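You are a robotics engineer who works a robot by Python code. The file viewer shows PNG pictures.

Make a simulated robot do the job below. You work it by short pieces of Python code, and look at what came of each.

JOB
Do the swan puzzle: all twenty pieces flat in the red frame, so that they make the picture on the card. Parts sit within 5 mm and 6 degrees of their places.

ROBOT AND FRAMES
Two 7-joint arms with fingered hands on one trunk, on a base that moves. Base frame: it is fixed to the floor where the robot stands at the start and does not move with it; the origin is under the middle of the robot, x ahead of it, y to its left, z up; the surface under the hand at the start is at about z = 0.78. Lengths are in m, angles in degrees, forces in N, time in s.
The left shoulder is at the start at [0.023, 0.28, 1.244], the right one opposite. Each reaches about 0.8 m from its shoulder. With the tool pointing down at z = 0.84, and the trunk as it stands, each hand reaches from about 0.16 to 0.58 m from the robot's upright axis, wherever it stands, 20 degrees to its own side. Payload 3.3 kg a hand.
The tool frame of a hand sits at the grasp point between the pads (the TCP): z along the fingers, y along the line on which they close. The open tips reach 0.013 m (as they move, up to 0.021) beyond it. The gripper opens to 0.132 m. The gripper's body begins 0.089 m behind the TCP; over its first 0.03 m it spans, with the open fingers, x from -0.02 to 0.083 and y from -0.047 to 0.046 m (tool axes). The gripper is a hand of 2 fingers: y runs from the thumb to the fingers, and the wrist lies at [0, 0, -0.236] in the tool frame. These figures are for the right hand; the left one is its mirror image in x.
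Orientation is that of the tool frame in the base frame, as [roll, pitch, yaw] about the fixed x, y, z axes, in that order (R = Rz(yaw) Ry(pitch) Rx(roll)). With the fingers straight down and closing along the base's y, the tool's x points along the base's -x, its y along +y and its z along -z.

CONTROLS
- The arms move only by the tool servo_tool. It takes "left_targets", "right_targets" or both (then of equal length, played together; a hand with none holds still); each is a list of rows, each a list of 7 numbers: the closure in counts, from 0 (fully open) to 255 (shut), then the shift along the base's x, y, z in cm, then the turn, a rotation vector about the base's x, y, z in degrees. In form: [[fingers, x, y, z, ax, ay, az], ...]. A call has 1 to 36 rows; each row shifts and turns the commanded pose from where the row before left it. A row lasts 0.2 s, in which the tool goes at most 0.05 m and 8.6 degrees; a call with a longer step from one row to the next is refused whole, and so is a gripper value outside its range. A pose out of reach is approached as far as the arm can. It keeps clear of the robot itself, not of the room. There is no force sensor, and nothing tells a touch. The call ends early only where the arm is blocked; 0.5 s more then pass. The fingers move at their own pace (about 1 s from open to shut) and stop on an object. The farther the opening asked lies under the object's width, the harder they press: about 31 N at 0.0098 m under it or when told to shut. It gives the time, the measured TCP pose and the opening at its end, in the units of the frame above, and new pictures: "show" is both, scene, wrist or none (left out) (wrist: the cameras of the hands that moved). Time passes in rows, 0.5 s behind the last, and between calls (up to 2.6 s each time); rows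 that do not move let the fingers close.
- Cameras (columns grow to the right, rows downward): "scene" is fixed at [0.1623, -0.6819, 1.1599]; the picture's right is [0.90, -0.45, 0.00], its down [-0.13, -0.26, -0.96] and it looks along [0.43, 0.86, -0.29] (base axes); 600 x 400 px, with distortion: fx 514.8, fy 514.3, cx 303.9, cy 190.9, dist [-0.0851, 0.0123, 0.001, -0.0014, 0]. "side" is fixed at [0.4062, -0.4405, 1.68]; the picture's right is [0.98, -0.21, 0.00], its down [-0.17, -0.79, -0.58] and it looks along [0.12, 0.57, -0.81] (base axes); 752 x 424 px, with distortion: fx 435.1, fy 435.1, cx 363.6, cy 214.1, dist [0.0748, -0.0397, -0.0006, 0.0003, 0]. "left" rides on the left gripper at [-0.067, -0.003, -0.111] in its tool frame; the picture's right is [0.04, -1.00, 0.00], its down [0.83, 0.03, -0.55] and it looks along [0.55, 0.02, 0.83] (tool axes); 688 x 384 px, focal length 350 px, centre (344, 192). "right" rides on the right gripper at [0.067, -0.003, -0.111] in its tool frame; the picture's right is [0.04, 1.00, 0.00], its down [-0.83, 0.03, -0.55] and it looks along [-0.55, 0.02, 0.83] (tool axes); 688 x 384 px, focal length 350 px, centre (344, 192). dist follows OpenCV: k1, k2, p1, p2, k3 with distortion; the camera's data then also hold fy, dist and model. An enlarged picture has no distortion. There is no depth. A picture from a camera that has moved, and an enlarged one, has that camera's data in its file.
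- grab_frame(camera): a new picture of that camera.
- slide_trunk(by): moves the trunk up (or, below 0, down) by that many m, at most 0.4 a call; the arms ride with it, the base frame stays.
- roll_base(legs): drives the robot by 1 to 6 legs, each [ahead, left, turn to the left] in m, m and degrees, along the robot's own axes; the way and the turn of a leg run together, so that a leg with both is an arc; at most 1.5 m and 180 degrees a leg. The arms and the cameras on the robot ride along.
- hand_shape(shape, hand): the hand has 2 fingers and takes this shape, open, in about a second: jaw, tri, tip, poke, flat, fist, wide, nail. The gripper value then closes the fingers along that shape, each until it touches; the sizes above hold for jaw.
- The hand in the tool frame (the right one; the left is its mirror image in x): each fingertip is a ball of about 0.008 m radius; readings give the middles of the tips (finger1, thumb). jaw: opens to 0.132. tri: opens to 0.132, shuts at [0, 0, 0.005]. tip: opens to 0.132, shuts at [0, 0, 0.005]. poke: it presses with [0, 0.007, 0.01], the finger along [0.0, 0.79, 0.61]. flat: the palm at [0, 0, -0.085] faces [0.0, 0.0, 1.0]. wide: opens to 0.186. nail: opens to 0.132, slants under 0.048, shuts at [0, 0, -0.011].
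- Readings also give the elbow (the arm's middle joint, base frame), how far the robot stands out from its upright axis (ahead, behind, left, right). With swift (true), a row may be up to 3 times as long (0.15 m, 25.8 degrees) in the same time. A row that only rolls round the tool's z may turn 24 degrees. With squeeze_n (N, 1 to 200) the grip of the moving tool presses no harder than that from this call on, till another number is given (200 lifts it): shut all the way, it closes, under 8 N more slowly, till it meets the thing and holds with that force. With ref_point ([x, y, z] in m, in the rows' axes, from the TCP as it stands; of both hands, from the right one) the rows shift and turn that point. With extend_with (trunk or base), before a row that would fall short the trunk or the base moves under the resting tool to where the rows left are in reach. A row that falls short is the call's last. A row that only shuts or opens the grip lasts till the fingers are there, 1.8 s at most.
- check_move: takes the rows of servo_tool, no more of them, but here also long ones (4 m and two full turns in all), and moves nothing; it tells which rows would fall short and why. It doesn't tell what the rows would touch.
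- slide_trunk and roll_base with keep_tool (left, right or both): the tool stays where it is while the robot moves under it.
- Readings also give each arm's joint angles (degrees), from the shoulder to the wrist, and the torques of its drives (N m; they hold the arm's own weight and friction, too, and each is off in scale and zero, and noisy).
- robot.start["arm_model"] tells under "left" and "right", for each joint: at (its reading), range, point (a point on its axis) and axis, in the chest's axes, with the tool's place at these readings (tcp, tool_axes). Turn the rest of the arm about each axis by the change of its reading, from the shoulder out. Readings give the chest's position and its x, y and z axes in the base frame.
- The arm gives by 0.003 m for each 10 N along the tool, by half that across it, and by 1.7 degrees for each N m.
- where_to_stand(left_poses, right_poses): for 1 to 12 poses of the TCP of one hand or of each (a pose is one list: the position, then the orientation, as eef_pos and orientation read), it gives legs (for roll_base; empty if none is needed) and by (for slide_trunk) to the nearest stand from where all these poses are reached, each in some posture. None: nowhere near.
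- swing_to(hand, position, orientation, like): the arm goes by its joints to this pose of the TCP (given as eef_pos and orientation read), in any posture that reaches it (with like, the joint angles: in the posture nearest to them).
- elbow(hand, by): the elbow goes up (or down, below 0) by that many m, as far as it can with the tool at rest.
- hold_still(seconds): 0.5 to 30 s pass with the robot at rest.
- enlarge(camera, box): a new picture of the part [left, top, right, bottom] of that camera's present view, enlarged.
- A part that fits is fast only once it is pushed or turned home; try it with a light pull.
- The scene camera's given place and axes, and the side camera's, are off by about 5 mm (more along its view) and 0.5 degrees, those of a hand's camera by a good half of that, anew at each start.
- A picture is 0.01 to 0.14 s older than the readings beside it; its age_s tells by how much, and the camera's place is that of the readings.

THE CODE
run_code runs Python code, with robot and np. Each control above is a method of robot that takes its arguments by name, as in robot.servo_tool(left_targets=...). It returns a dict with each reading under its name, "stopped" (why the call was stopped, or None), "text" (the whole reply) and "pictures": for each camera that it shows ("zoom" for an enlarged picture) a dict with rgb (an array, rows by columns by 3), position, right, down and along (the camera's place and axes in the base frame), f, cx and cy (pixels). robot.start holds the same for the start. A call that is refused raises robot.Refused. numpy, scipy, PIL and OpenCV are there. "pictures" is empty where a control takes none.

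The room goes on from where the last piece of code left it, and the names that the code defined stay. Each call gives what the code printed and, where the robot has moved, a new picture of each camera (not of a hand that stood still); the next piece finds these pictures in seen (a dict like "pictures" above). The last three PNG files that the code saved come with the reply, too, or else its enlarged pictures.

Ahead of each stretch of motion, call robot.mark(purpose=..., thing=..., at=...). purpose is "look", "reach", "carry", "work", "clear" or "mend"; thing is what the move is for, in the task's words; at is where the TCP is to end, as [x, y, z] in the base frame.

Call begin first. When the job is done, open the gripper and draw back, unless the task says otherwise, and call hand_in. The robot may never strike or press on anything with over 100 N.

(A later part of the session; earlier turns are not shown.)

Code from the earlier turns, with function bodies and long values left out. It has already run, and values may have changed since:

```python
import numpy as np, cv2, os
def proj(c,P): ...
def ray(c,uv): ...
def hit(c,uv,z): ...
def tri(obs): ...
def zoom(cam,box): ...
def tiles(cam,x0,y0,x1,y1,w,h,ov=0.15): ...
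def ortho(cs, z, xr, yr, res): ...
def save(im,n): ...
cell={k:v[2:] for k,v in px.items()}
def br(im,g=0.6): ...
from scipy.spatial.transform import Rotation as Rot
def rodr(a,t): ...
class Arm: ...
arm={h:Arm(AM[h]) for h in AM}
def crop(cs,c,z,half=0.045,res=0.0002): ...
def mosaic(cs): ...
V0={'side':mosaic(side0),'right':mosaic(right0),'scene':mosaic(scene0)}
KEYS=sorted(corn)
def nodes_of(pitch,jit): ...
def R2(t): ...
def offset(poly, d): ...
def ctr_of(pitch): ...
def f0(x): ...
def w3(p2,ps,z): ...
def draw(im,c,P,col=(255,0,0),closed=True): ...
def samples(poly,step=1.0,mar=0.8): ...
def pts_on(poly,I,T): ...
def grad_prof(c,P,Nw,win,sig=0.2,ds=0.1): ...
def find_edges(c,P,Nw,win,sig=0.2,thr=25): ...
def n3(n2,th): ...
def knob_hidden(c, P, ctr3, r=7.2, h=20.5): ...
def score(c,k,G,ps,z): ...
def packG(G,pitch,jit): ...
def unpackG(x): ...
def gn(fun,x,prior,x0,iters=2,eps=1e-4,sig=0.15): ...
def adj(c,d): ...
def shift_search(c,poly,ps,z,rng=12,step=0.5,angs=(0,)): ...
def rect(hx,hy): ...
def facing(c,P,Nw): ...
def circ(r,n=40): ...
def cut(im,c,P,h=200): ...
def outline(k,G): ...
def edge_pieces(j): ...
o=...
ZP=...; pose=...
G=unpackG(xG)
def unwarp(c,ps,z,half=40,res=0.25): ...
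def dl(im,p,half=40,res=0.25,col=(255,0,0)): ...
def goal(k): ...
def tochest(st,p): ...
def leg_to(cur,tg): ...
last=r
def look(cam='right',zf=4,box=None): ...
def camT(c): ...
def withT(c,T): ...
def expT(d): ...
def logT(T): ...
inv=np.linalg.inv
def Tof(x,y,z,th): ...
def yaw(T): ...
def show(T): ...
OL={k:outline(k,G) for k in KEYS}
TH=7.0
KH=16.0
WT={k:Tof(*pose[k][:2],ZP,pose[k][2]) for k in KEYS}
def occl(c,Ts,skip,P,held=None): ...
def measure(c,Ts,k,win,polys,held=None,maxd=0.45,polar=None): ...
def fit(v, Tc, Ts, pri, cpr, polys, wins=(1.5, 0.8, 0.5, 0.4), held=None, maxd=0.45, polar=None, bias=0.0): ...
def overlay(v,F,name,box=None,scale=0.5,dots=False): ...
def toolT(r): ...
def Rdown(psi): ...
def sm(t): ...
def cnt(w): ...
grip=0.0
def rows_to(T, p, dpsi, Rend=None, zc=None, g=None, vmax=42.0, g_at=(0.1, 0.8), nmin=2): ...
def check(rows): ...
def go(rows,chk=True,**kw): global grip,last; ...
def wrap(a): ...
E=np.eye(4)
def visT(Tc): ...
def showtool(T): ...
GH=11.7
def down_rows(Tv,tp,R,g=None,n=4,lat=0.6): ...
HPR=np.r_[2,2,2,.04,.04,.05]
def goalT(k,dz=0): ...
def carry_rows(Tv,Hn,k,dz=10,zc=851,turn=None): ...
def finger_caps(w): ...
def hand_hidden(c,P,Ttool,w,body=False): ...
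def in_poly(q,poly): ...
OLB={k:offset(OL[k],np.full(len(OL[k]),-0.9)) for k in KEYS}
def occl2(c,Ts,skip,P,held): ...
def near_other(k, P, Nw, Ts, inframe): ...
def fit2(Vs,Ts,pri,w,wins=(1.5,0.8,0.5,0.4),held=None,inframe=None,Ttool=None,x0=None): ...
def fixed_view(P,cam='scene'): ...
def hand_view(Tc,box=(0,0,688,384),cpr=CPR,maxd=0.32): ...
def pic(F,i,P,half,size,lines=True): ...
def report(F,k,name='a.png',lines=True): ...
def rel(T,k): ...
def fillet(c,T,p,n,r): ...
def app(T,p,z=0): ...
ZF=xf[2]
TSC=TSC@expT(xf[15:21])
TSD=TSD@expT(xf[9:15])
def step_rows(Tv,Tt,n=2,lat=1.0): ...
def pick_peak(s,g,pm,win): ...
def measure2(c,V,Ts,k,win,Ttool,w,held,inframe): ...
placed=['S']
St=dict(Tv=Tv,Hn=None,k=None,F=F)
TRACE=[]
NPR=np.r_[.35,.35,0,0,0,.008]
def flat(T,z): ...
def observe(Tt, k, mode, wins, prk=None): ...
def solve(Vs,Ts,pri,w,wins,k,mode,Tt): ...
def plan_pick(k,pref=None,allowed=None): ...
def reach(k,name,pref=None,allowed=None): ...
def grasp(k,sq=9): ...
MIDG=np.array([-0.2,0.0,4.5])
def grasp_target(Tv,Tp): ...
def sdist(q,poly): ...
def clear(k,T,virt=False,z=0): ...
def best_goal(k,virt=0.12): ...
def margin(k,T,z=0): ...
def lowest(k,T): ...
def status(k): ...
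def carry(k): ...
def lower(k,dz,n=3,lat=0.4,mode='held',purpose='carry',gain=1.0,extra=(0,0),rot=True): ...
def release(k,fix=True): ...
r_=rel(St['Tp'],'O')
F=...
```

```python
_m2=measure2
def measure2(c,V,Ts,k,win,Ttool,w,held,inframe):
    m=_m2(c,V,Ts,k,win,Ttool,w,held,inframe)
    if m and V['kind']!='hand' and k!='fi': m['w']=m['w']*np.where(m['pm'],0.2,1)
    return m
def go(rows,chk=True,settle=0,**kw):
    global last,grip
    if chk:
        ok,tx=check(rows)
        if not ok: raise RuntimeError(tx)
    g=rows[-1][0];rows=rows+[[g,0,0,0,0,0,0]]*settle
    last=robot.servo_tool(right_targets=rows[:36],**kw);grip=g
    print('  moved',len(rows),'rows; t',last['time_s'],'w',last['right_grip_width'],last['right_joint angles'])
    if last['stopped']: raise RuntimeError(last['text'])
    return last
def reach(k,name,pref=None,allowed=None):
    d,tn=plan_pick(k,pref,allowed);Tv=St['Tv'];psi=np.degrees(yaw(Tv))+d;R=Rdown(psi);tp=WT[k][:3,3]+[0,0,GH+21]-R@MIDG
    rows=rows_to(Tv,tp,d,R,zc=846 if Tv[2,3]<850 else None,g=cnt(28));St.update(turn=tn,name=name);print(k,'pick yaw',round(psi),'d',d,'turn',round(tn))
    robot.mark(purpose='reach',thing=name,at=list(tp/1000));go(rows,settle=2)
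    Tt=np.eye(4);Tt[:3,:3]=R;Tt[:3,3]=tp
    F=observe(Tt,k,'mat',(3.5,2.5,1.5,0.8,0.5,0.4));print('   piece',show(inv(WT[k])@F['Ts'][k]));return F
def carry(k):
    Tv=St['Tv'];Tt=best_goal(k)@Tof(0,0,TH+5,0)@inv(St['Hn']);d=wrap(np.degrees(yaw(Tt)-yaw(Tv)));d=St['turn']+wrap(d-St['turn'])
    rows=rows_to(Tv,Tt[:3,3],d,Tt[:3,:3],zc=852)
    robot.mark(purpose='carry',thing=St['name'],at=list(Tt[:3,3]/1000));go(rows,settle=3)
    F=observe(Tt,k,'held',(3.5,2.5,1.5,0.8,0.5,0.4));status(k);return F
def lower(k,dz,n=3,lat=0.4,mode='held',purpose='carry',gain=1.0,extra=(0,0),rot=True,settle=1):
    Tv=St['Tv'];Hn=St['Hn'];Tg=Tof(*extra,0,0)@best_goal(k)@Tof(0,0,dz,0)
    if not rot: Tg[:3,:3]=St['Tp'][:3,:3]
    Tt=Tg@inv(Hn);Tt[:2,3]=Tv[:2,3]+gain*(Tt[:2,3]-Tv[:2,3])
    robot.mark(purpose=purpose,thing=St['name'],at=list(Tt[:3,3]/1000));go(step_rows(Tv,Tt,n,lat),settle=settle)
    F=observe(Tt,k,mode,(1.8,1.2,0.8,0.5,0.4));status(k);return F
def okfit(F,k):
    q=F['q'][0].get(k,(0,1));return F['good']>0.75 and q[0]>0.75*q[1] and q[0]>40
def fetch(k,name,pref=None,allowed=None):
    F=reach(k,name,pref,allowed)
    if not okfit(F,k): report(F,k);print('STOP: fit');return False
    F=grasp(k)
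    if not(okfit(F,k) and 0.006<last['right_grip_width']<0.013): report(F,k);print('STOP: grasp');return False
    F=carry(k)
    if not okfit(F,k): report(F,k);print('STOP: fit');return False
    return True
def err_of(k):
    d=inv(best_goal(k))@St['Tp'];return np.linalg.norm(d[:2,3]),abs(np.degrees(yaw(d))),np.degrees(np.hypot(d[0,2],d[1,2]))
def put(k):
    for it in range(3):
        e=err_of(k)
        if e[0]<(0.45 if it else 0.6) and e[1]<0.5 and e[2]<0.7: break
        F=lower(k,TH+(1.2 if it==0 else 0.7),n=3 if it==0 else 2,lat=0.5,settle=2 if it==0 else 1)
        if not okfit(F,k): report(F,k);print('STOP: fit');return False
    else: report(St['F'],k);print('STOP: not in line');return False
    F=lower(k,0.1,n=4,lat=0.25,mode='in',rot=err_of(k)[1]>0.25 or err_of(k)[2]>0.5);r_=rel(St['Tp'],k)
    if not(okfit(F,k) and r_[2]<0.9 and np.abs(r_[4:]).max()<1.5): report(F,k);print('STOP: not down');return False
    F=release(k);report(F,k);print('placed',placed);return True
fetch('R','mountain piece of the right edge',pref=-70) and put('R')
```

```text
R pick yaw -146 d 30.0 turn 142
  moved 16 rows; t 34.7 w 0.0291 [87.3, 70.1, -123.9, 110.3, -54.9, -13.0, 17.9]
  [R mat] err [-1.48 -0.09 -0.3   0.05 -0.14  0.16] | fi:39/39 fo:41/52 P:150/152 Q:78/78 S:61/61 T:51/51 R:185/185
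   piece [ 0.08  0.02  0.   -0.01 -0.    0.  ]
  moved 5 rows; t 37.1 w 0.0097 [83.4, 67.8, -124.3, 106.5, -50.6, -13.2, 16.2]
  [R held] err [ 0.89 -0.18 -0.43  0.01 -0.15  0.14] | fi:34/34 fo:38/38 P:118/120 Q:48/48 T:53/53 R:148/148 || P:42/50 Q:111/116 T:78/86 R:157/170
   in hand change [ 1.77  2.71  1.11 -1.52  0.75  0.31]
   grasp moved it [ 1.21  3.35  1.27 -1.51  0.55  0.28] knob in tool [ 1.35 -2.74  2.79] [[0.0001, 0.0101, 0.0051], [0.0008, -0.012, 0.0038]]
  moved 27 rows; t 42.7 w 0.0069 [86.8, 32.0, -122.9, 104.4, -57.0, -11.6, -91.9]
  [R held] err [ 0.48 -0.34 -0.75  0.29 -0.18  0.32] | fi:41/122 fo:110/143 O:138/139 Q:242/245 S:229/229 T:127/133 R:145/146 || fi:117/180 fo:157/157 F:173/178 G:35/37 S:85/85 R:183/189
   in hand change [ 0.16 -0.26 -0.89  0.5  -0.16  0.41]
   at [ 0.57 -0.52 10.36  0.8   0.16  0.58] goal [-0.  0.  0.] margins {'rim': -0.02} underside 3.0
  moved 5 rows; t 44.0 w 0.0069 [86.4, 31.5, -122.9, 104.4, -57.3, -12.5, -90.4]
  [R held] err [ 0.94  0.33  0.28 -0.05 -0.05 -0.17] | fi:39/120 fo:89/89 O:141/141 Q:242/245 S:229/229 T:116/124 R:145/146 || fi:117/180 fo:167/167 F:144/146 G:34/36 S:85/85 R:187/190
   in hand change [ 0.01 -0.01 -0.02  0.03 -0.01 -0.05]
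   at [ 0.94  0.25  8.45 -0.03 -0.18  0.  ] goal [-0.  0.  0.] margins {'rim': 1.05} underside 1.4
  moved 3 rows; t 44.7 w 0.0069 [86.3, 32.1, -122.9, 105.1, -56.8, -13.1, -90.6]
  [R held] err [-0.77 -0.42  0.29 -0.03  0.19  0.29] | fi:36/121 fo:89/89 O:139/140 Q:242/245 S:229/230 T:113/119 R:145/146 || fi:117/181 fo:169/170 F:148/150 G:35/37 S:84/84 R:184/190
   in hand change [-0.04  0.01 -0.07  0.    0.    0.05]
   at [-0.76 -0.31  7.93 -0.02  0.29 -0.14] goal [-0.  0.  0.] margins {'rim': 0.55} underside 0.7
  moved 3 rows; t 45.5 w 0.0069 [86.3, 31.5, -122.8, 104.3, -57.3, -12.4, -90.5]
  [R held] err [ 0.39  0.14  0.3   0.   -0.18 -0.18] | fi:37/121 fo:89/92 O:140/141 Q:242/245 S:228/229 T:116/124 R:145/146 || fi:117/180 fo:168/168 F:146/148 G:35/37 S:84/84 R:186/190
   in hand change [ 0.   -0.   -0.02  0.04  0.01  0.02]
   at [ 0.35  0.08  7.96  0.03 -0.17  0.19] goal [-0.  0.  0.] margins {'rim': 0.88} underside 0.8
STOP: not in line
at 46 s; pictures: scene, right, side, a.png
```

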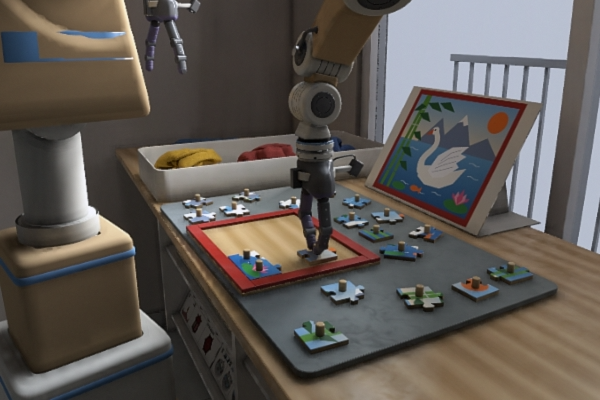

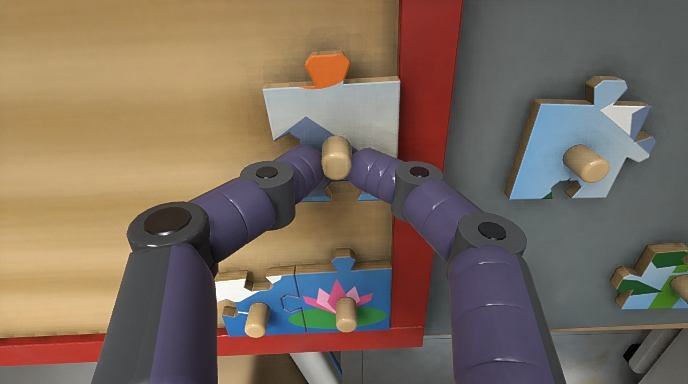

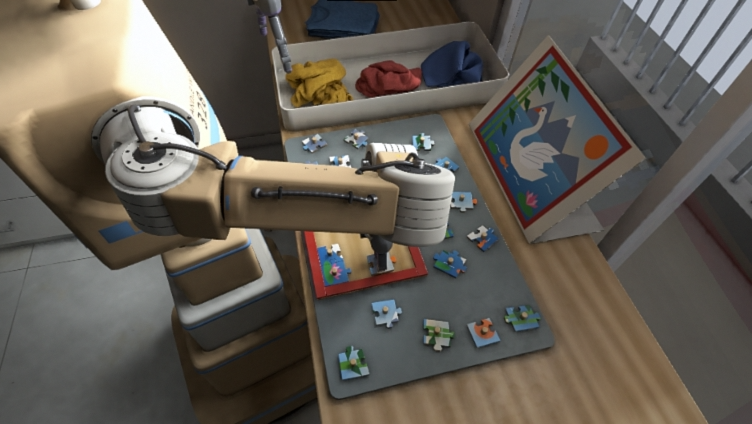

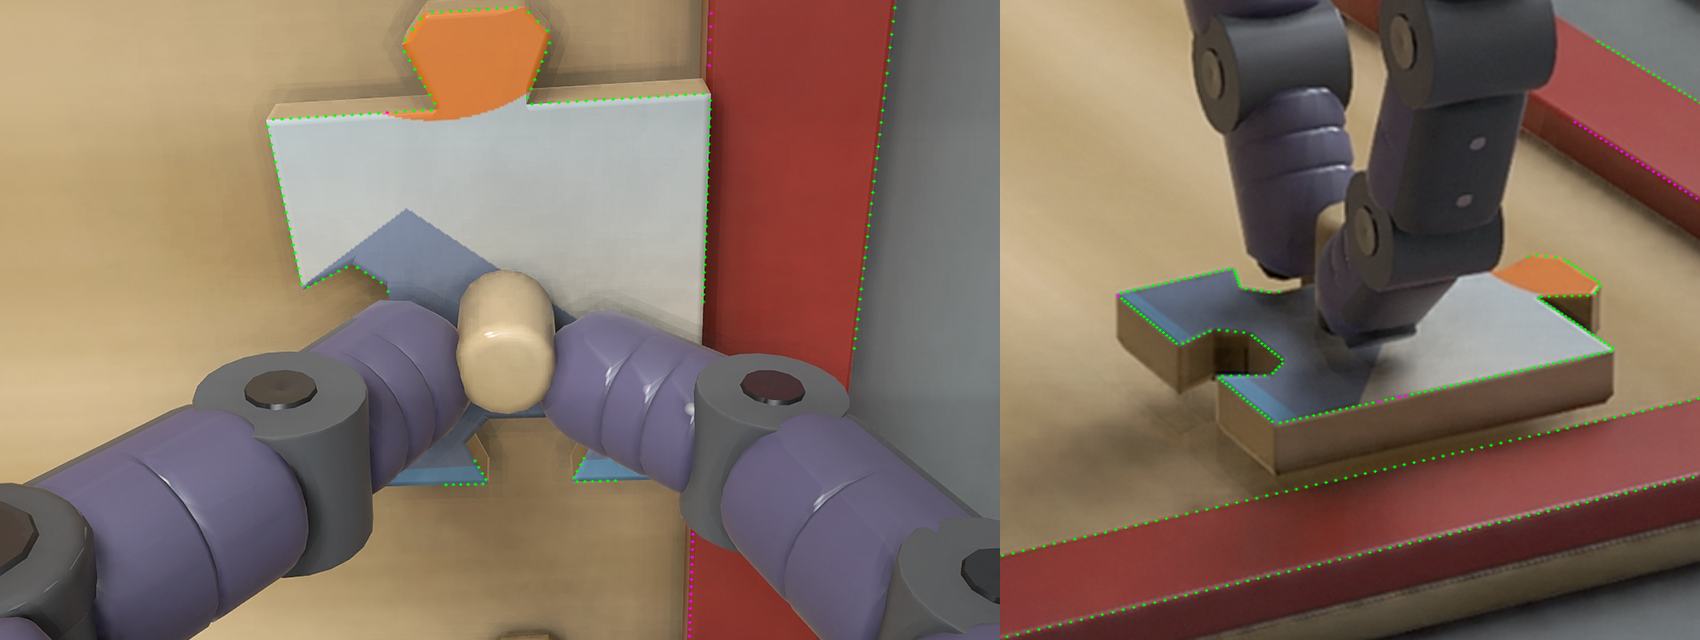

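```python
Tv0=St['Tv'];F=observe(Tv0,'R','held',(1.5,1,0.8,0.5,0.4));status('R')
a=arm['right']
def jac(q):
    x,R,P,A=a.fk(np.radians(q));return np.vstack([np.cross(A,x-P).T*1000,A.T])
Rc=Rot.from_euler('z',15.2,degrees=True).as_matrix();R6=np.kron(np.eye(2),Rc)
def tw(A,B): return np.r_[B[:3,3]-A[:3,3],Rot.from_matrix(B[:3,:3]@A[:3,:3].T).as_rotvec()]
for p,q in zip(TRACE[:-1],TRACE[1:]):
    cmd=tw(p['Tv'],q['Tt']);act=tw(p['Tv'],q['Tv'])
    if np.linalg.norm(cmd[:3])>12: continue
    J=R6@jac(q['q']);dq=np.array(q['q'])-p['q'];fk=J@np.radians(dq);sc=np.r_[1,1,1,57.3,57.3,57.3]
    print(q['k'],q['t'],'cmd',(cmd*sc).round(2),'act',(act*sc).round(2),'fk',(fk*sc).round(2));print('     dq',dq.round(1),'min-norm',np.degrees(np.linalg.pinv(J)@cmd).round(2))
# knob places from the side view
def knob_fit(c,T):
    best=(-1,)
    for dx in np.arange(-3,3.01,.25):
        for dy in np.arange(-3,3.01,.25):
            Tk=T@Tof(dx,dy,0,0);pts=np.vstack([proj(c,app(Tk,circ(r,24),z)) for r,z in[(6,0),(6,14),(5.4,15.4),(4,16)]]).astype(np.float32)
            h=cv2.convexHull(pts)[:,0,:];I,Tt=samples(h,2,0.01);p,n=pts_on(h,I,Tt);u=(p[:,None,:]+n[:,None,:]*np.array([-1.2,1.2])[None,:,None]).astype(np.float32)
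            v=cv2.remap(c['rgb'],u[...,0],u[...,1],cv2.INTER_LINEAR).astype(float);s=np.minimum(np.linalg.norm(v[:,0]-v[:,1],axis=1),80).mean()
            if s>best[0]:best=(s,dx,dy)
    return best
c=withT(V0['side'],TSD)
for k in KEYS:
    r,cc=cell[k];N=G['N'];m=(N[r,cc]+N[r,cc+1]+N[r+1,cc]+N[r+1,cc+1])/4-G['ctr'][k]
    print(k,np.round(knob_fit(c,Tof(*pose[k][:2],ZP,pose[k][2])),2),'corner mean',m.round(2))
```

```text
[R held] err [ 0.    0.   -0.01  0.    0.01  0.  ] | fi:37/121 fo:89/92 O:140/141 Q:242/245 S:228/229 T:115/124 R:145/146 || fi:115/179 fo:171/171 F:152/154 G:45/47 S:79/79 R:187/190
   in hand change [ 0. -0.  0.  0. -0.  0.]
   at [ 0.35  0.08  7.96  0.03 -0.17  0.2 ] goal [-0.  0.  0.] margins {'rim': 0.88} underside 0.8
O 28.0 cmd [ 1.97 -2.33 -5.06  1.42  0.14  0.34] act [ 3.36 -2.79 -4.35  1.39 -0.03  0.3 ] fk [ 3.82 -3.58 -4.24  1.32 -0.15  0.34]
     dq [-0.7  2.5 -0.3  0.   2.1 -1.4 -3.6] min-norm [-0.87  2.34 -0.31 -0.14  2.33 -1.27 -3.64]
O 28.7 cmd [-1.36  0.47 -1.38 -0.   -0.   -0.  ] act [-1.37  0.58 -1.52  0.02 -0.04  0.01] fk [-0.87  1.21 -1.36  0.03 -0.07 -0.08]
     dq [-0.3 -0.3  0.  -0.2  0.  -0.3  0.2] min-norm [-0.27 -0.22 -0.1  -0.09  0.06 -0.28  0.13]
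O 29.8 cmd [-0.06 -0.13 -7.22  0.    0.   -0.  ] act [-0.08 -0.3  -6.8  -0.03  0.09 -0.02] fk [-0.45 -0.76 -7.25  0.01  0.08 -0.01]
     dq [-1.1  0.1 -0.4 -1.2  0.9 -0.7 -1.4] min-norm [-1.04 -0.06 -0.44 -1.29  0.91 -0.69 -1.33]
O 30.8 cmd [0. 0. 0. 0. 0. 0.] act [-0.3  -0.04 -0.17 -0.02  0.03 -0.02] fk [ 0.39  0.13  0.01  0.03 -0.1  -0.  ]
     dq [ 0.   0.   0.   0.   0.  -0.1  0. ] min-norm [0. 0. 0. 0. 0. 0. 0.]
R 44.0 cmd [-0.78  0.57 -2.17 -0.15 -0.59 -0.8 ] act [ 0.16  0.9  -1.9  -0.32 -0.53 -0.85] fk [-0.4   0.15 -2.07 -0.4  -0.5  -0.94]
     dq [-0.4 -0.5  0.   0.  -0.3 -0.9  1.5] min-norm [-0.42 -0.31 -0.04  0.25 -0.02 -1.13  1.34]
R 44.7 cmd [-0.94 -0.33 -0.75  0.18  0.    0.03] act [-1.7  -0.74 -0.47  0.47 -0.18  0.  ] fk [-1.31  0.03 -0.14  0.52 -0.18  0.08]
     dq [-0.1  0.6  0.   0.7  0.5 -0.6 -0.2] min-norm [-0.13  0.24 -0.05  0.21  0.26 -0.23 -0.14]
R 45.5 cmd [ 0.79  0.41 -0.22 -0.29  0.13  0.02] act [ 1.18  0.55  0.08 -0.47  0.3   0.01] fk [ 0.97  0.39 -0.09 -0.46  0.29 -0.07]
     dq [ 0.  -0.6  0.1 -0.8 -0.5  0.7  0.1] min-norm [ 0.   -0.43  0.01 -0.53 -0.26  0.39  0.02]
R 45.5 cmd [0. 0. 0. 0. 0. 0.] act [ 0. -0. -0. -0. -0. -0.] fk [0. 0. 0. 0. 0. 0.]
     dq [0. 0. 0. 0. 0. 0. 0.] min-norm [0. 0. 0. 0. 0. 0. 0.]
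A [61.33  1.25  0.25] corner mean [1.21 0.36]
B [68.28  1.5  -0.25] corner mean [ 1.23 -0.11]
C [72.5   1.    1.25] corner mean [0.99 1.07]
D [57.61  0.   -1.75] corner mean [ 0.11 -1.75]
E [48.22 -1.5   0.5 ] corner mean [-1.41  0.74]
F [66.24  0.5   0.75] corner mean [0.68 0.81]
G [56.12 -1.    1.5 ] corner mean [-0.92  1.41]
H [59.74  0.25  0.5 ] corner mean [0.15 0.54]
I [42.37  0.75 -0.25] corner mean [ 0.66 -0.2 ]
J [77.52  1.   -0.25] corner mean [0.66 0.05]
K [67.86  1.75  0.75] corner mean [1.75 0.66]
L [73.35  1.5   0.25] corner mean [1.14 0.23]
M [58.5   2.25  1.75] corner mean [2.27 1.75]
N [72.19  1.75  0.25] corner mean [1.73 0.53]
O [58.06  0.   -0.25] corner mean [-0.07 -0.22]
P [42.7  -0.25  0.25] corner mean [-0.41  0.2 ]
Q [67.38  1.25  1.25] corner mean [1.24 1.21]
R [52.28  1.   -0.75] corner mean [ 0.93 -0.76]
S [63.28  0.75  1.  ] corner mean [0.96 0.66]
T [38.82  0.25  0.25] corner mean [0.08 0.43]
at 46 s; pictures: 1407_zoom.png, 1408_zoom.png, 1409_zoom.png
```

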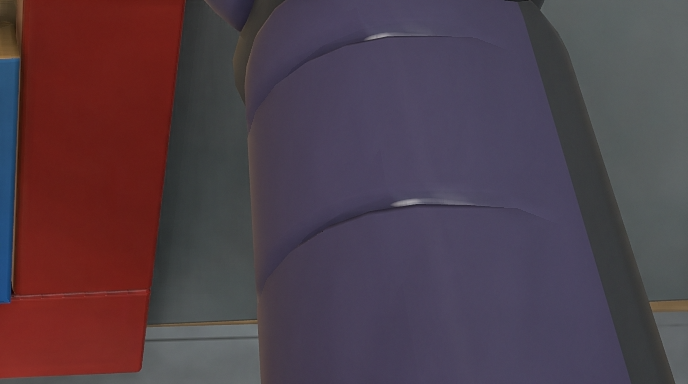

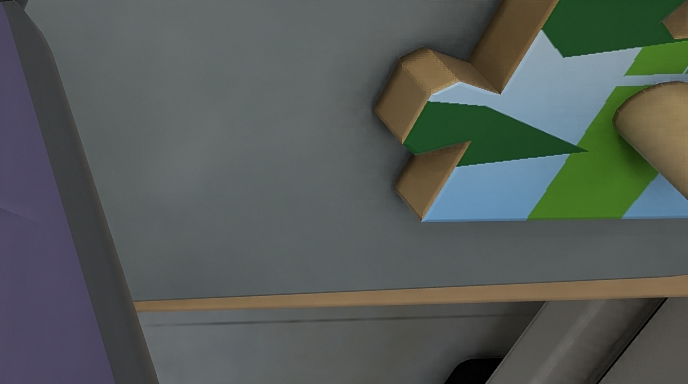

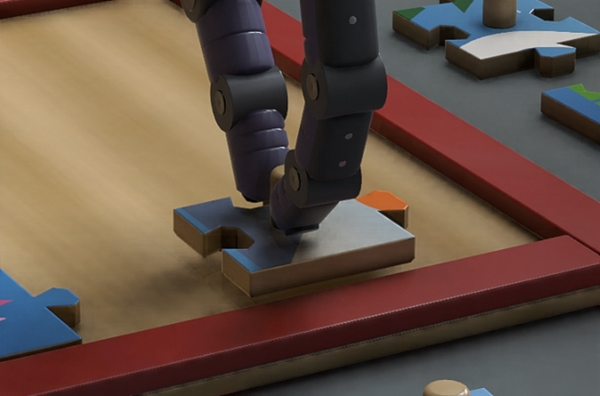

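```python
KN={k:(G['N'][cell[k][0]:cell[k][0]+2,cell[k][1]:cell[k][1]+2].mean((0,1))-G['ctr'][k]) for k in KEYS}
def knobT(k,T): return T@Tof(*KN[k],0,0)
def occl2(c,Ts,skip,P,held):
    hid=np.zeros(len(P),bool);d=c['position']-P;d=d/d[:,2:3];Pm=P*1000
    for k,T in Ts.items():
        if len(k)>1 or np.min(np.linalg.norm(Pm[:,:2]-T[:2,3],axis=1))>90:continue
        o=knobT(k,T)[:3,3]
        for z in np.linspace(0,KH,9):
            q0=o+T[:3,2]*z;q=Pm+d*(q0[2]-Pm[:,2:3]);hid|=(np.linalg.norm(q[:,:2]-q0[:2],axis=1)<7.0)&(q0[2]>=Pm[:,2]-1)
        if k==held and k!=skip:
            Ti=inv(T);pl=Pm@Ti[:3,:3].T+Ti[:3,3];dl_=d@Ti[:3,:3].T
            for z in np.linspace(-TH,0,8):
                t=(z-pl[:,2])/dl_[:,2];hid|=(t>1.5)&in_poly((pl+dl_*t[:,None])[:,:2],OLB[k])
    if skip not in('fi','fo') and Pm[:,2].mean()<ZF-2:
        q=Pm+d*(ZF-Pm[:,2:3]);Ti=inv(Ts['fi']);q=q@Ti[:3,:3].T+Ti[:3,3];hid|=(np.abs(q[:,0])<127)&(np.abs(q[:,1])<153)
    return hid
def grasp(k,sq=9):
    Tv=St['Tv'];tp,R=grasp_target(Tv,knobT(k,St['Tp']));rows=down_rows(Tv,tp,R,n=3,lat=0.5)+[[grip,0,0,0,0,0,0],[255,0,0,0,0,0,0]]
    robot.mark(purpose='reach',thing=St['name'],at=list(tp/1000));go(rows,squeeze_n=sq)
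    Tt=np.eye(4);Tt[:3,:3]=R;Tt[:3,3]=tp;T0=St['Tp'];St['Hn']=inv(Tt)@T0@Tof(0,0,0.6,0)
    F=observe(Tt,k,'held',(3,2,1.2,0.8,0.5,0.4));print('   grasp moved it',show(inv(T0)@F['Ts'][k]),'knob in tool',(knobT(k,St['Hn'])@[0,0,GH,1])[:3].round(2),last['right_fingertips']);return F
save(np.hstack([pic(F,1,St['Tp'][:3,3]+[-20,-20,-4],60,(800,600),False),pic(F,1,St['Tp'][:3,3]+[24,-24,-4],60,(800,600),False)]),'b.png')
F=lower('R',0.1,n=4,lat=0.25,mode='in',rot=False,gain=0.5);r_=rel(St['Tp'],'R')
if okfit(F,'R') and r_[2]<0.9: F=release('R')
report(F,'R')
```

```text
moved 5 rows; t 46.6 w 0.0069 [85.2, 31.1, -123.1, 103.0, -56.4, -12.8, -91.3]
  [R in] err [ 0.35  0.38 -0.04 -0.06  0.   -0.01] | fi:47/137 fo:79/79 O:137/137 Q:241/244 S:228/229 T:104/109 R:145/146 || fi:117/178 fo:184/184 F:66/66 G:35/37 Q:34/34 S:85/85 R:183/190
   in hand change [ 0.03 -0.01  0.05  0.04 -0.05 -0.08]
   at [ 0.57  0.4   0.11  0.01 -0.22  0.11] goal [-0.  0.  0.] margins {'rim': 1.23} underside -7.0
  moved 1 rows; t 46.9 w 0.0069 [85.2, 31.1, -123.1, 103.0, -56.4, -12.8, -91.3]
  moved 1 rows; t 48.1 w 0.0259 [85.1, 31.1, -123.1, 103.1, -56.3, -12.9, -91.4]
  [R set] err [-0.02 -0.01 -0.24  0.03  0.01  0.01] | fi:47/142 fo:92/92 O:156/157 Q:227/230 S:228/229 T:105/109 R:173/174 || fi:115/179 fo:182/182 F:66/66 G:35/37 Q:34/34 S:85/85 R:182/190
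   at [ 0.47  0.45 -0.01 -0.06 -0.05 -0.02] goal [-0.  0.  0.] margins {'rim': 1.25} underside -7.0
at 48 s; pictures: scene, right, side, b.png, a.png
```

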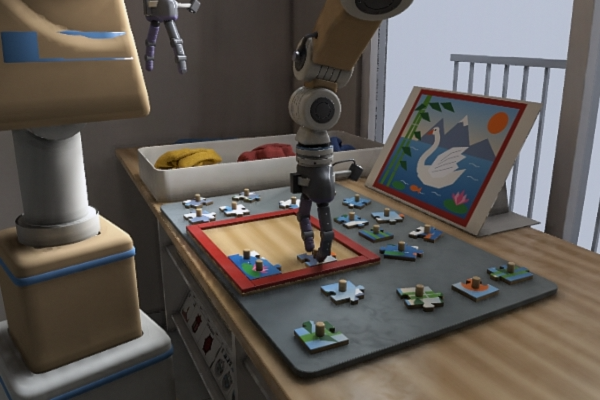

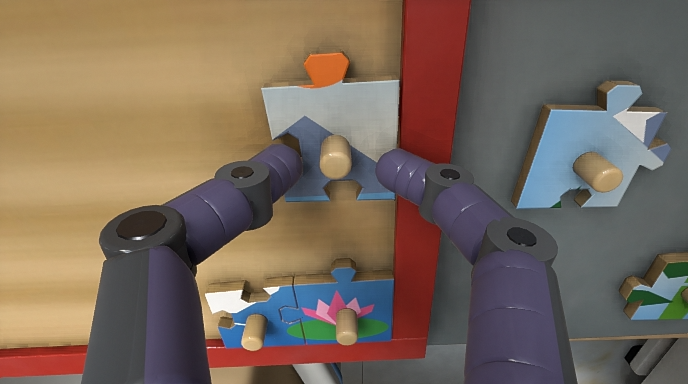

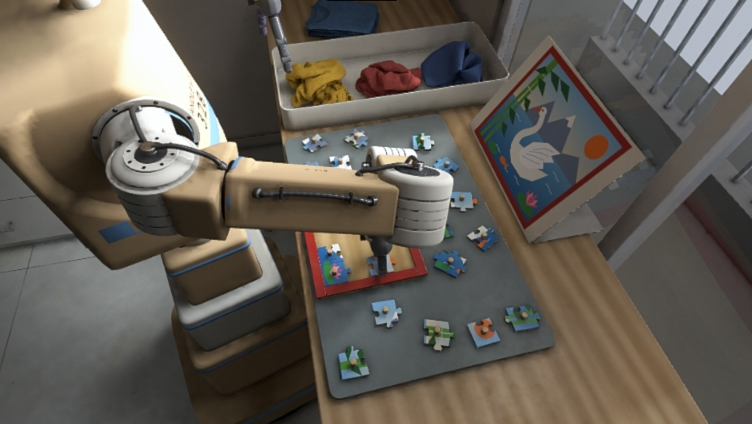

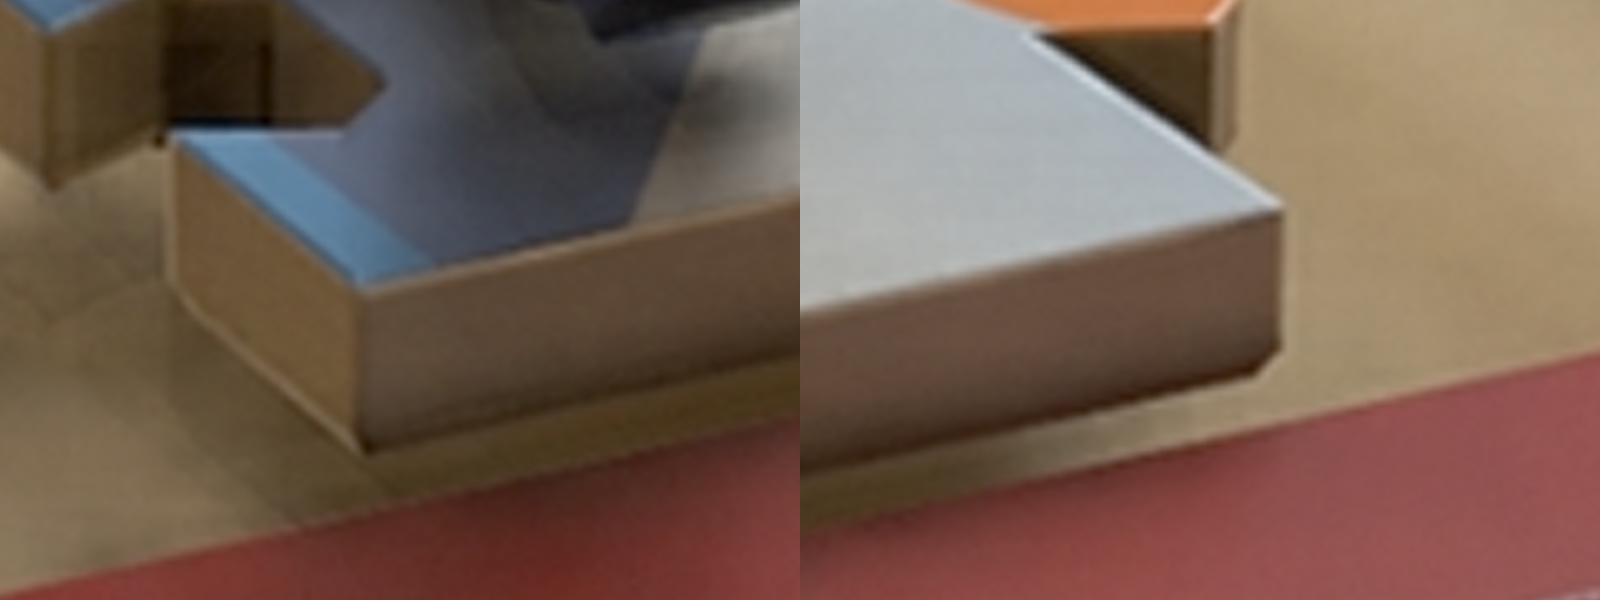

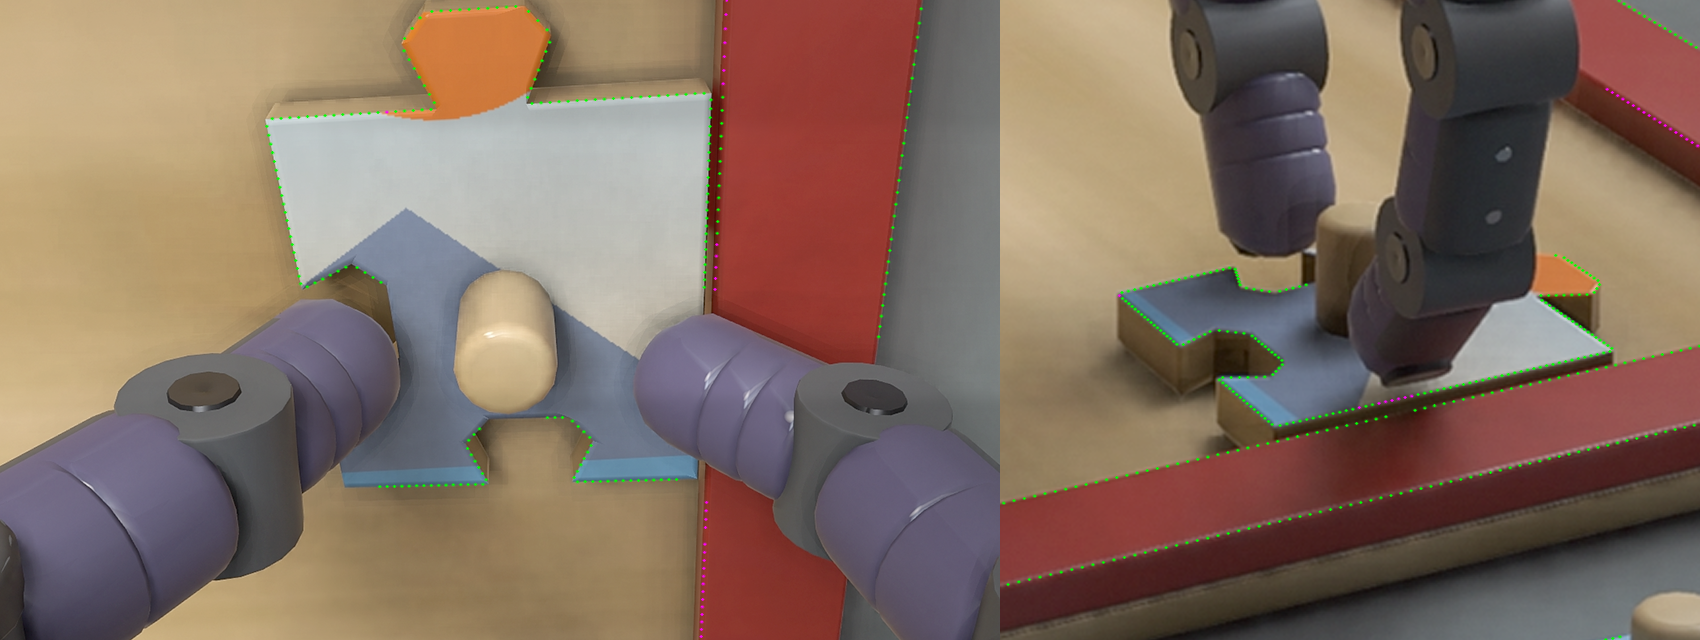

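```python
def put(k,tol=0.8):
    for it in range(3):
        e=err_of(k)
        if e[0]<(tol if it else 0.7) and e[1]<(0.5 if it else 1.0) and e[2]<(0.8 if it else 1.0): break
        if it==2: report(St['F'],k);print('STOP: not in line');return False
        F=lower(k,TH+(1.3 if it==0 else 0.6),n=3 if it==0 else 2,lat=0.5,settle=1,gain=0.85 if it==0 else 0.65,rot=it==0 or e[1]>0.4 or e[2]>0.7)
        if not okfit(F,k): report(F,k);print('STOP: fit');return False
    e=err_of(k);F=lower(k,0.15,n=4,lat=0.25,mode='in',rot=e[1]>0.3 or e[2]>0.5,gain=0.65);r_=rel(St['Tp'],k)
    if not(okfit(F,k) and r_[2]<1.0 and np.abs(r_[4:]).max()<1.5): report(F,k);print('STOP: not down');return False
    F=release(k,fix=err_of(k)[0]>0.8);report(F,k);print('placed',placed);return True
fetch('T','bamboo corner piece',pref=95) and put('T')
```

```text
T pick yaw -14 d -10.0 turn -177
  moved 15 rows; t 51.2 w 0.0259 [83.9, 82.0, -125.8, 126.8, -54.2, -24.9, -114.2]
  [T mat] err [-0.71 -2.09  1.34  0.11  0.11  0.03] | fi:28/30 fo:64/70 S:43/43 T:164/165
   piece [-0.03 -0.03  0.   -0.01 -0.    0.  ]
  moved 5 rows; t 53.5 w 0.0066 [79.6, 78.4, -127.0, 122.7, -48.1, -25.8, -116.0]
  [T held] err [-2.62  0.28 -1.6  -0.21  0.09 -0.83] | fo:19/54 Q:6/36 T:144/145 || T:47/165
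   in hand change [ 1.09 -0.58  0.42  0.15  0.13  0.04]
   grasp moved it [ 3.68 -0.58 -0.6  -0.06  0.96  0.14] knob in tool [-1.4  -0.36  3.48] [[-0.0002, 0.0109, 0.0048], [-0.0003, -0.0122, 0.0047]]
STOP: grasp
at 54 s; pictures: scene, right, side, a.png
```

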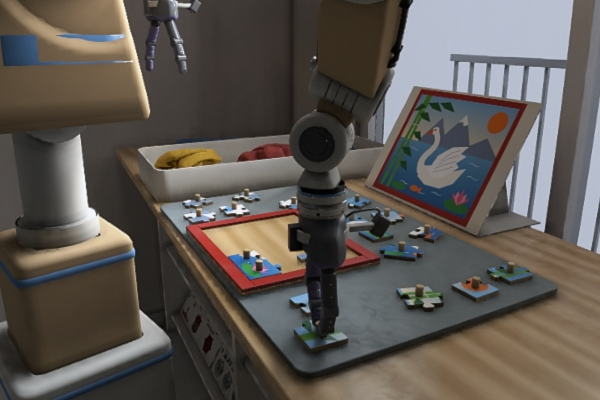

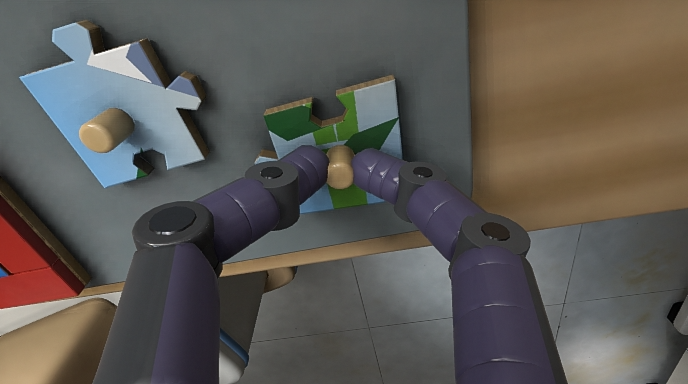

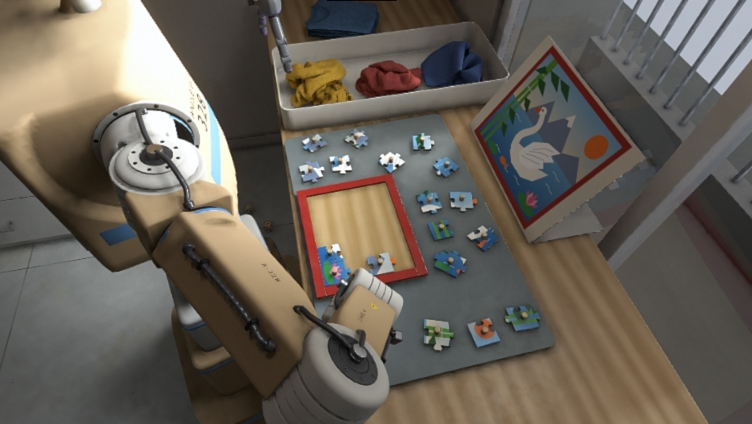

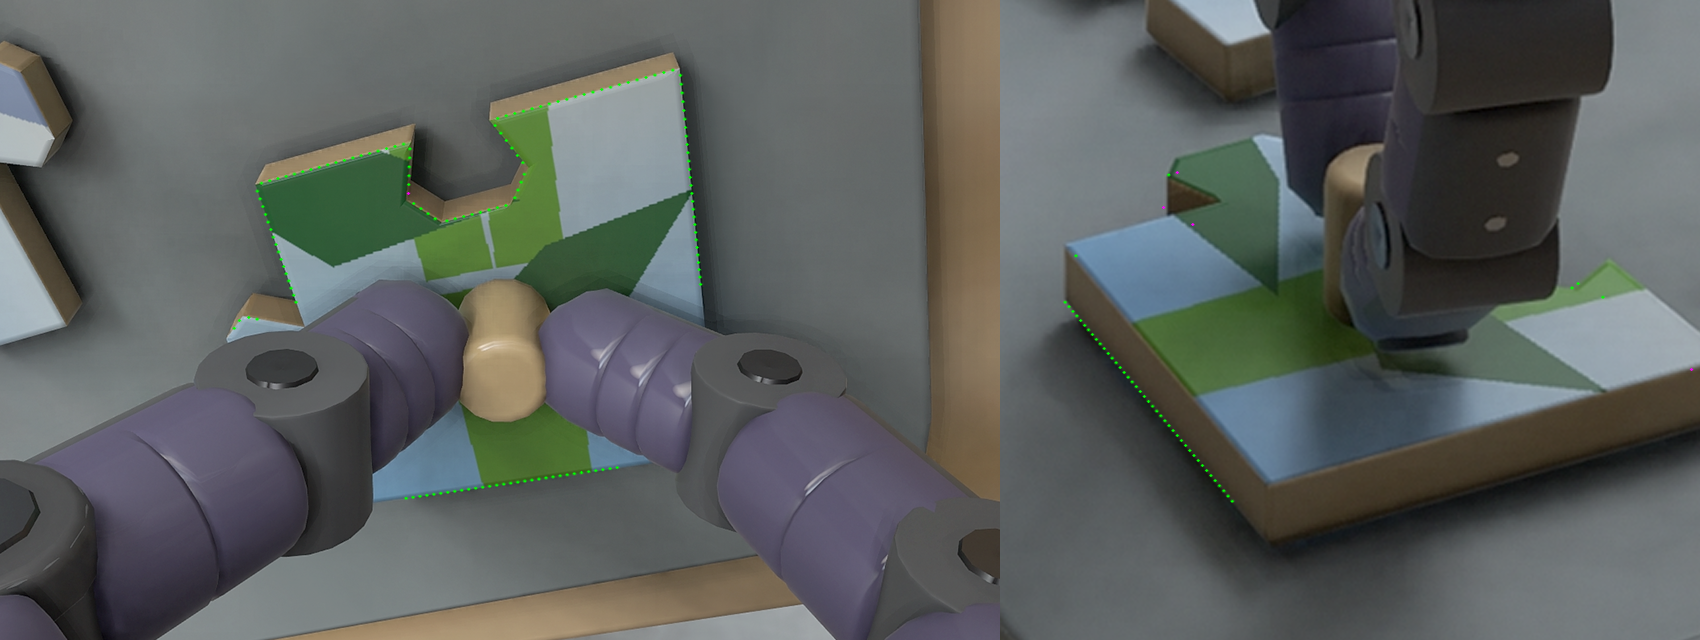

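```python
c=seen['right'];print(hit(c,(118,124),ZP/1000).round(4),pose['Q'],last['right_eef_pos'],last['right_orientation'])
z=zoom('scene',[230,240,430,373]);save(cv2.resize(br(z['rgb'],.8),None,fx=2,fy=2,interpolation=cv2.INTER_CUBIC),'a.png')
for t_ in TRACE[-4:]: print(t_['k'],t_['mode'],showtool(t_['Tv']),showtool(t_['Tt']),t_['q'])
p_=TRACE[-3];q_=TRACE[-2];grip_=grip;grip=cnt(27)
print(np.round(rows_to(p_['Tv'],q_['Tt'][:3,3],-10,q_['Tt'][:3,:3],zc=846,g=cnt(28)),2));grip=grip_
import glob;fs=sorted(glob.glob('*.png'),key=os.path.getmtime);print(fs[-70:])
print(last['text'])
```

```text
[ 0.4703 -0.0905  0.7994] [528.67595017 -86.83273705   1.52791018] [0.4395, -0.1743, 0.8173] [180.0, 0.0, -13.7]
R in [539.59  23.9  822.01  -3.86   0.58  -0.74] [539.24  23.52 822.05  -3.8    0.58  -0.73] [85.2, 31.1, -123.1, 103.0, -56.4, -12.8, -91.3]
R set [539.12  23.56 821.77  -3.83   0.59  -0.73] [539.14  23.57 822.01  -3.86   0.58  -0.74] [85.1, 31.1, -123.1, 103.1, -56.3, -12.9, -91.4]
T mat [ 439.34 -179.59  837.97  -13.72    0.11    0.03] [ 440.05 -177.5   836.63  -13.83   -0.     -0.  ] [83.9, 82.0, -125.8, 126.8, -54.2, -24.9, -114.2]
T held [ 437.37 -177.62  814.03  -13.93    0.09   -0.83] [ 439.99 -177.9   815.63  -13.72   -0.     -0.  ] [79.6, 78.4, -127.0, 122.7, -48.1, -25.8, -116.0]
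[[203.     0.     0.     0.63   0.     0.     0.  ]
 [203.     0.     0.     1.17   0.     0.     0.  ]
 [203.    -0.34  -0.69   0.63   0.03   0.02  -0.36]
 [202.    -0.91  -1.85   0.     0.08   0.06  -1.07]
 [202.    -1.32  -2.68   0.     0.11   0.08  -1.43]
 [202.    -1.56  -3.17   0.     0.11   0.08  -1.43]
 [202.    -1.64  -3.34   0.     0.11   0.07  -1.43]
 [201.    -1.56  -3.17   0.     0.11   0.07  -1.43]
 [201.    -1.32  -2.68   0.     0.11   0.07  -1.43]
 [201.    -0.91  -1.85   0.     0.09   0.05  -1.07]
 [201.    -0.34  -0.69  -0.24   0.03   0.02  -0.36]
 [201.     0.     0.    -0.45   0.     0.     0.  ]
 [201.     0.     0.    -0.24   0.     0.     0.  ]]
['o_right.png', 'o_side.png', 'card.png', 'side_f.png', 'right_f.png', 'scene_f.png', 'c.png', 'b.png', 'a.png']
time_s: 53.5
left_eef_pos: [0.3916, 0.4364, 1.1107]
left_orientation: [-180.0, -0.1, -164.8]
left_grip_width: 0.1319
left_shape: jaw
left_fingertips: [[-0.0001, 0.0747, 0.005], [-0.0005, -0.0754, 0.0046]]
left_joint angles: [119.9, 25.8, -92.1, 124.1, -83.6, 27.9, -80.5]
left_joint torques: [14.79, 0.31, 4.74, -2.69, 0.07, 0.03, -0.08]
left_elbow: [0.3027, 0.6225, 1.4155]
right_eef_pos: [0.4395, -0.1743, 0.8173]
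right_orientation: [180.0, 0.0, -13.7]
right_grip_width: 0.0066
right_shape: jaw
right_fingertips: [[-0.0002, 0.0109, 0.0048], [-0.0003, -0.0122, 0.0047]]
right_joint angles: [79.6, 78.4, -127.0, 122.7, -48.1, -25.8, -116.0]
right_joint torques: [3.77, 0.85, 3.75, 1.55, 0.02, -0.07, -0.09]
right_elbow: [0.3897, -0.3272, 1.2509]
right joints allow a turn about the tool's z of: [290.0, -50.0]
trunk travel left (down, up): [-0.565, 0.196]
robot x, y, heading: [0.1463, 0.1852, 15.2]
stands out: [0.391, 0.303, 0.434, 0.631]
chest position: [0.1531, 0.1879, 1.2818]
chest axes: [[0.9651, 0.2615, -0.0114], [-0.2615, 0.9652, 0.0013], [0.0113, 0.0017, 0.9999]]
at 54 s; pictures: a.png
```

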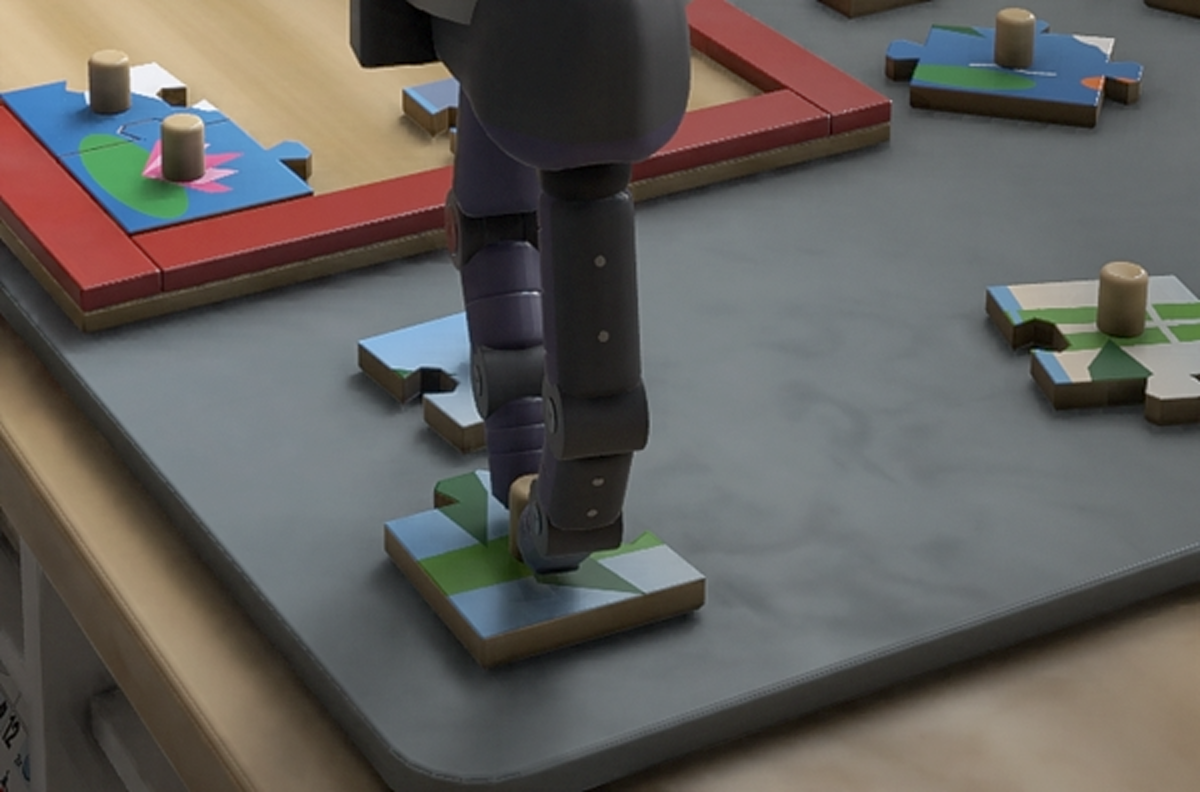

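```python
F=St['F'];Vs=F['Vs'];Tt=F['Tt'];c=withT(Vs[0]['v'],Tt@E)
sc,ps=shift_search(c,OL['Q'],np.r_[470,-92,pose['Q'][2]],ZP,rng=10,angs=np.radians(np.arange(-10,35,2)));print(sc,ps,np.degrees(ps[2]))
WT['Q']=Tof(*ps[:2],ZP,ps[2]);Ts=dict(WT);Ts['T']=Tt@St['Hn'];Vs[0]['Tc']=Tt@E
pri={'fi':None,'fo':None,'Q':np.r_[2,2,0,0,0,.03],'S':None,'T':HPR}
F=solve(Vs,Ts,pri,7,(2.5,1.5,1.2,0.8,0.5,0.4),'T','held',Tt);WT['Q']=F['Ts']['Q'];print(show(WT['Q']),show(F['Ts']['T']),(knobT('T',St['Hn'])@[0,0,GH,1])[:3].round(2))
report(F,'T','b.png')
def survey(ks=None,show_=False):
    vs_={'scene':withT(look('scene',5,(150,170,570,385)),TSC),'side':withT(look('side',5,(275,110,565,405)),TSD)};o={}
    for k in ks or KEYS:
        r=[]
        for nm,c in vs_.items():
            m=measure2(c,dict(maxd=3,kind=nm),WT,k,0.5,St['Tv'],last['right_grip_width']*1000,None,placed)
            r.append(0 if m is None else round((np.abs(((m['uv']-proj(c,app(WT[k],m['p'])))*m['npx']).sum(1))<0.35).sum()/m['tot'],2))
        o[k]=r
    return o,vs_
o,vs_=survey();print({k:[float(a) for a in v] for k,v in o.items()})
save(ortho([vs_['side']],ZP/1000,(0.35,0.90),(-0.28,0.55),0.0007),'a.png')
```

```text
87.47457323840939 [472.         -97.           1.63262994] 93.5428050244848
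  [T held] err [ 1.27  0.79 -0.51 -0.31  0.21  0.09] | fo:34/60 Q:163/245 T:143/145 || Q:59/64 T:161/164
Traceback (most recent call last):
  File "code43", line 6, in <module>
    F=solve(Vs,Ts,pri,7,(2.5,1.5,1.2,0.8,0.5,0.4),'T','held',Tt);WT['Q']=F['Ts']['Q'];print(show(WT['Q']),show(F['Ts']['T']),(knobT('T',St['Hn'])@[0,0,GH,1])[:3].round(2))
  File "code33", line 29, in solve
    if j in pri and j!=k and good>0.7 and F['sd'][j][:2].max()<0.12 and F['q'][0].get(j,(0,1))[0]>0.7*F['q'][0].get(j,(0,1))[1]:
                                          ~~~~~~~^^^
KeyError: 'S'
at 54 s; pictures: none, as the robot has not moved
```

```python
F=St['F'];WT['Q']=F['Ts']['Q'];Ts=dict(WT);Ts['T']=F['Ts']['T'];Vs[0]['Tc']=F['Tc']
pri={'fi':None,'fo':None,'Q':np.r_[2,2,0,0,0,.03],'S':NPR,'T':HPR}
F=solve(Vs,Ts,pri,7,(1.5,1.2,0.8,0.5,0.4),'T','held',Tt);WT['Q']=F['Ts']['Q'];print(show(WT['Q']),show(F['Ts']['T']),(knobT('T',St['Hn'])@[0,0,GH,1])[:3].round(2))
report(F,'T','b.png')
def survey(ks=None):
    vs_={'scene':withT(look('scene',5,(150,170,570,385)),TSC),'side':withT(look('side',5,(275,110,565,405)),TSD)};o={}
    for k in ks or KEYS:
        r=[]
        for nm,c in vs_.items():
            m=measure2(c,dict(maxd=3,kind=nm),WT,k,0.5,St['Tv'],last['right_grip_width']*1000,None,placed)
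            r.append(0 if m is None else round(float((np.abs(((m['uv']-proj(c,app(WT[k],m['p'])))*m['npx']).sum(1))<0.35).sum()/m['tot']),2))
        o[k]=r
    return o,vs_
o,vs_=survey();print(o)
save(ortho([vs_['side']],ZP/1000,(0.35,0.90),(-0.28,0.55),0.0007),'a.png')
```

```text
[T held] err [ 1.11  0.41 -0.05 -0.1   0.19 -0.04] | fo:52/60 Q:244/245 T:144/145 || Q:58/63 T:160/164
   in hand change [ 0.07  0.   -0.13  0.1   0.24 -0.11]
[473.16 -96.5  799.43  93.61  -0.     0.  ] [ 439.91 -176.42  800.26  178.74   -0.42   -0.1 ] [-1.45 -0.4   3.61]
{'A': [0, 0.94], 'B': [0.97, 0.99], 'C': [0.99, 0.98], 'D': [0.97, 0.99], 'E': [0.94, 0.96], 'F': [0, 0.97], 'G': [0, 0.98], 'H': [0.98, 1.0], 'I': [0.99, 1.0], 'J': [0.92, 0.99], 'K': [0.87, 0.93], 'L': [0.98, 0.98], 'M': [0.94, 0.95], 'N': [0.97, 0.97], 'O': [0.92, 0.9], 'P': [0.96, 0.94], 'Q': [0.98, 0], 'R': [0, 0.95], 'S': [0.99, 0.7], 'T': [0.07, 0.06]}
at 54 s; pictures: b.png, a.png
```

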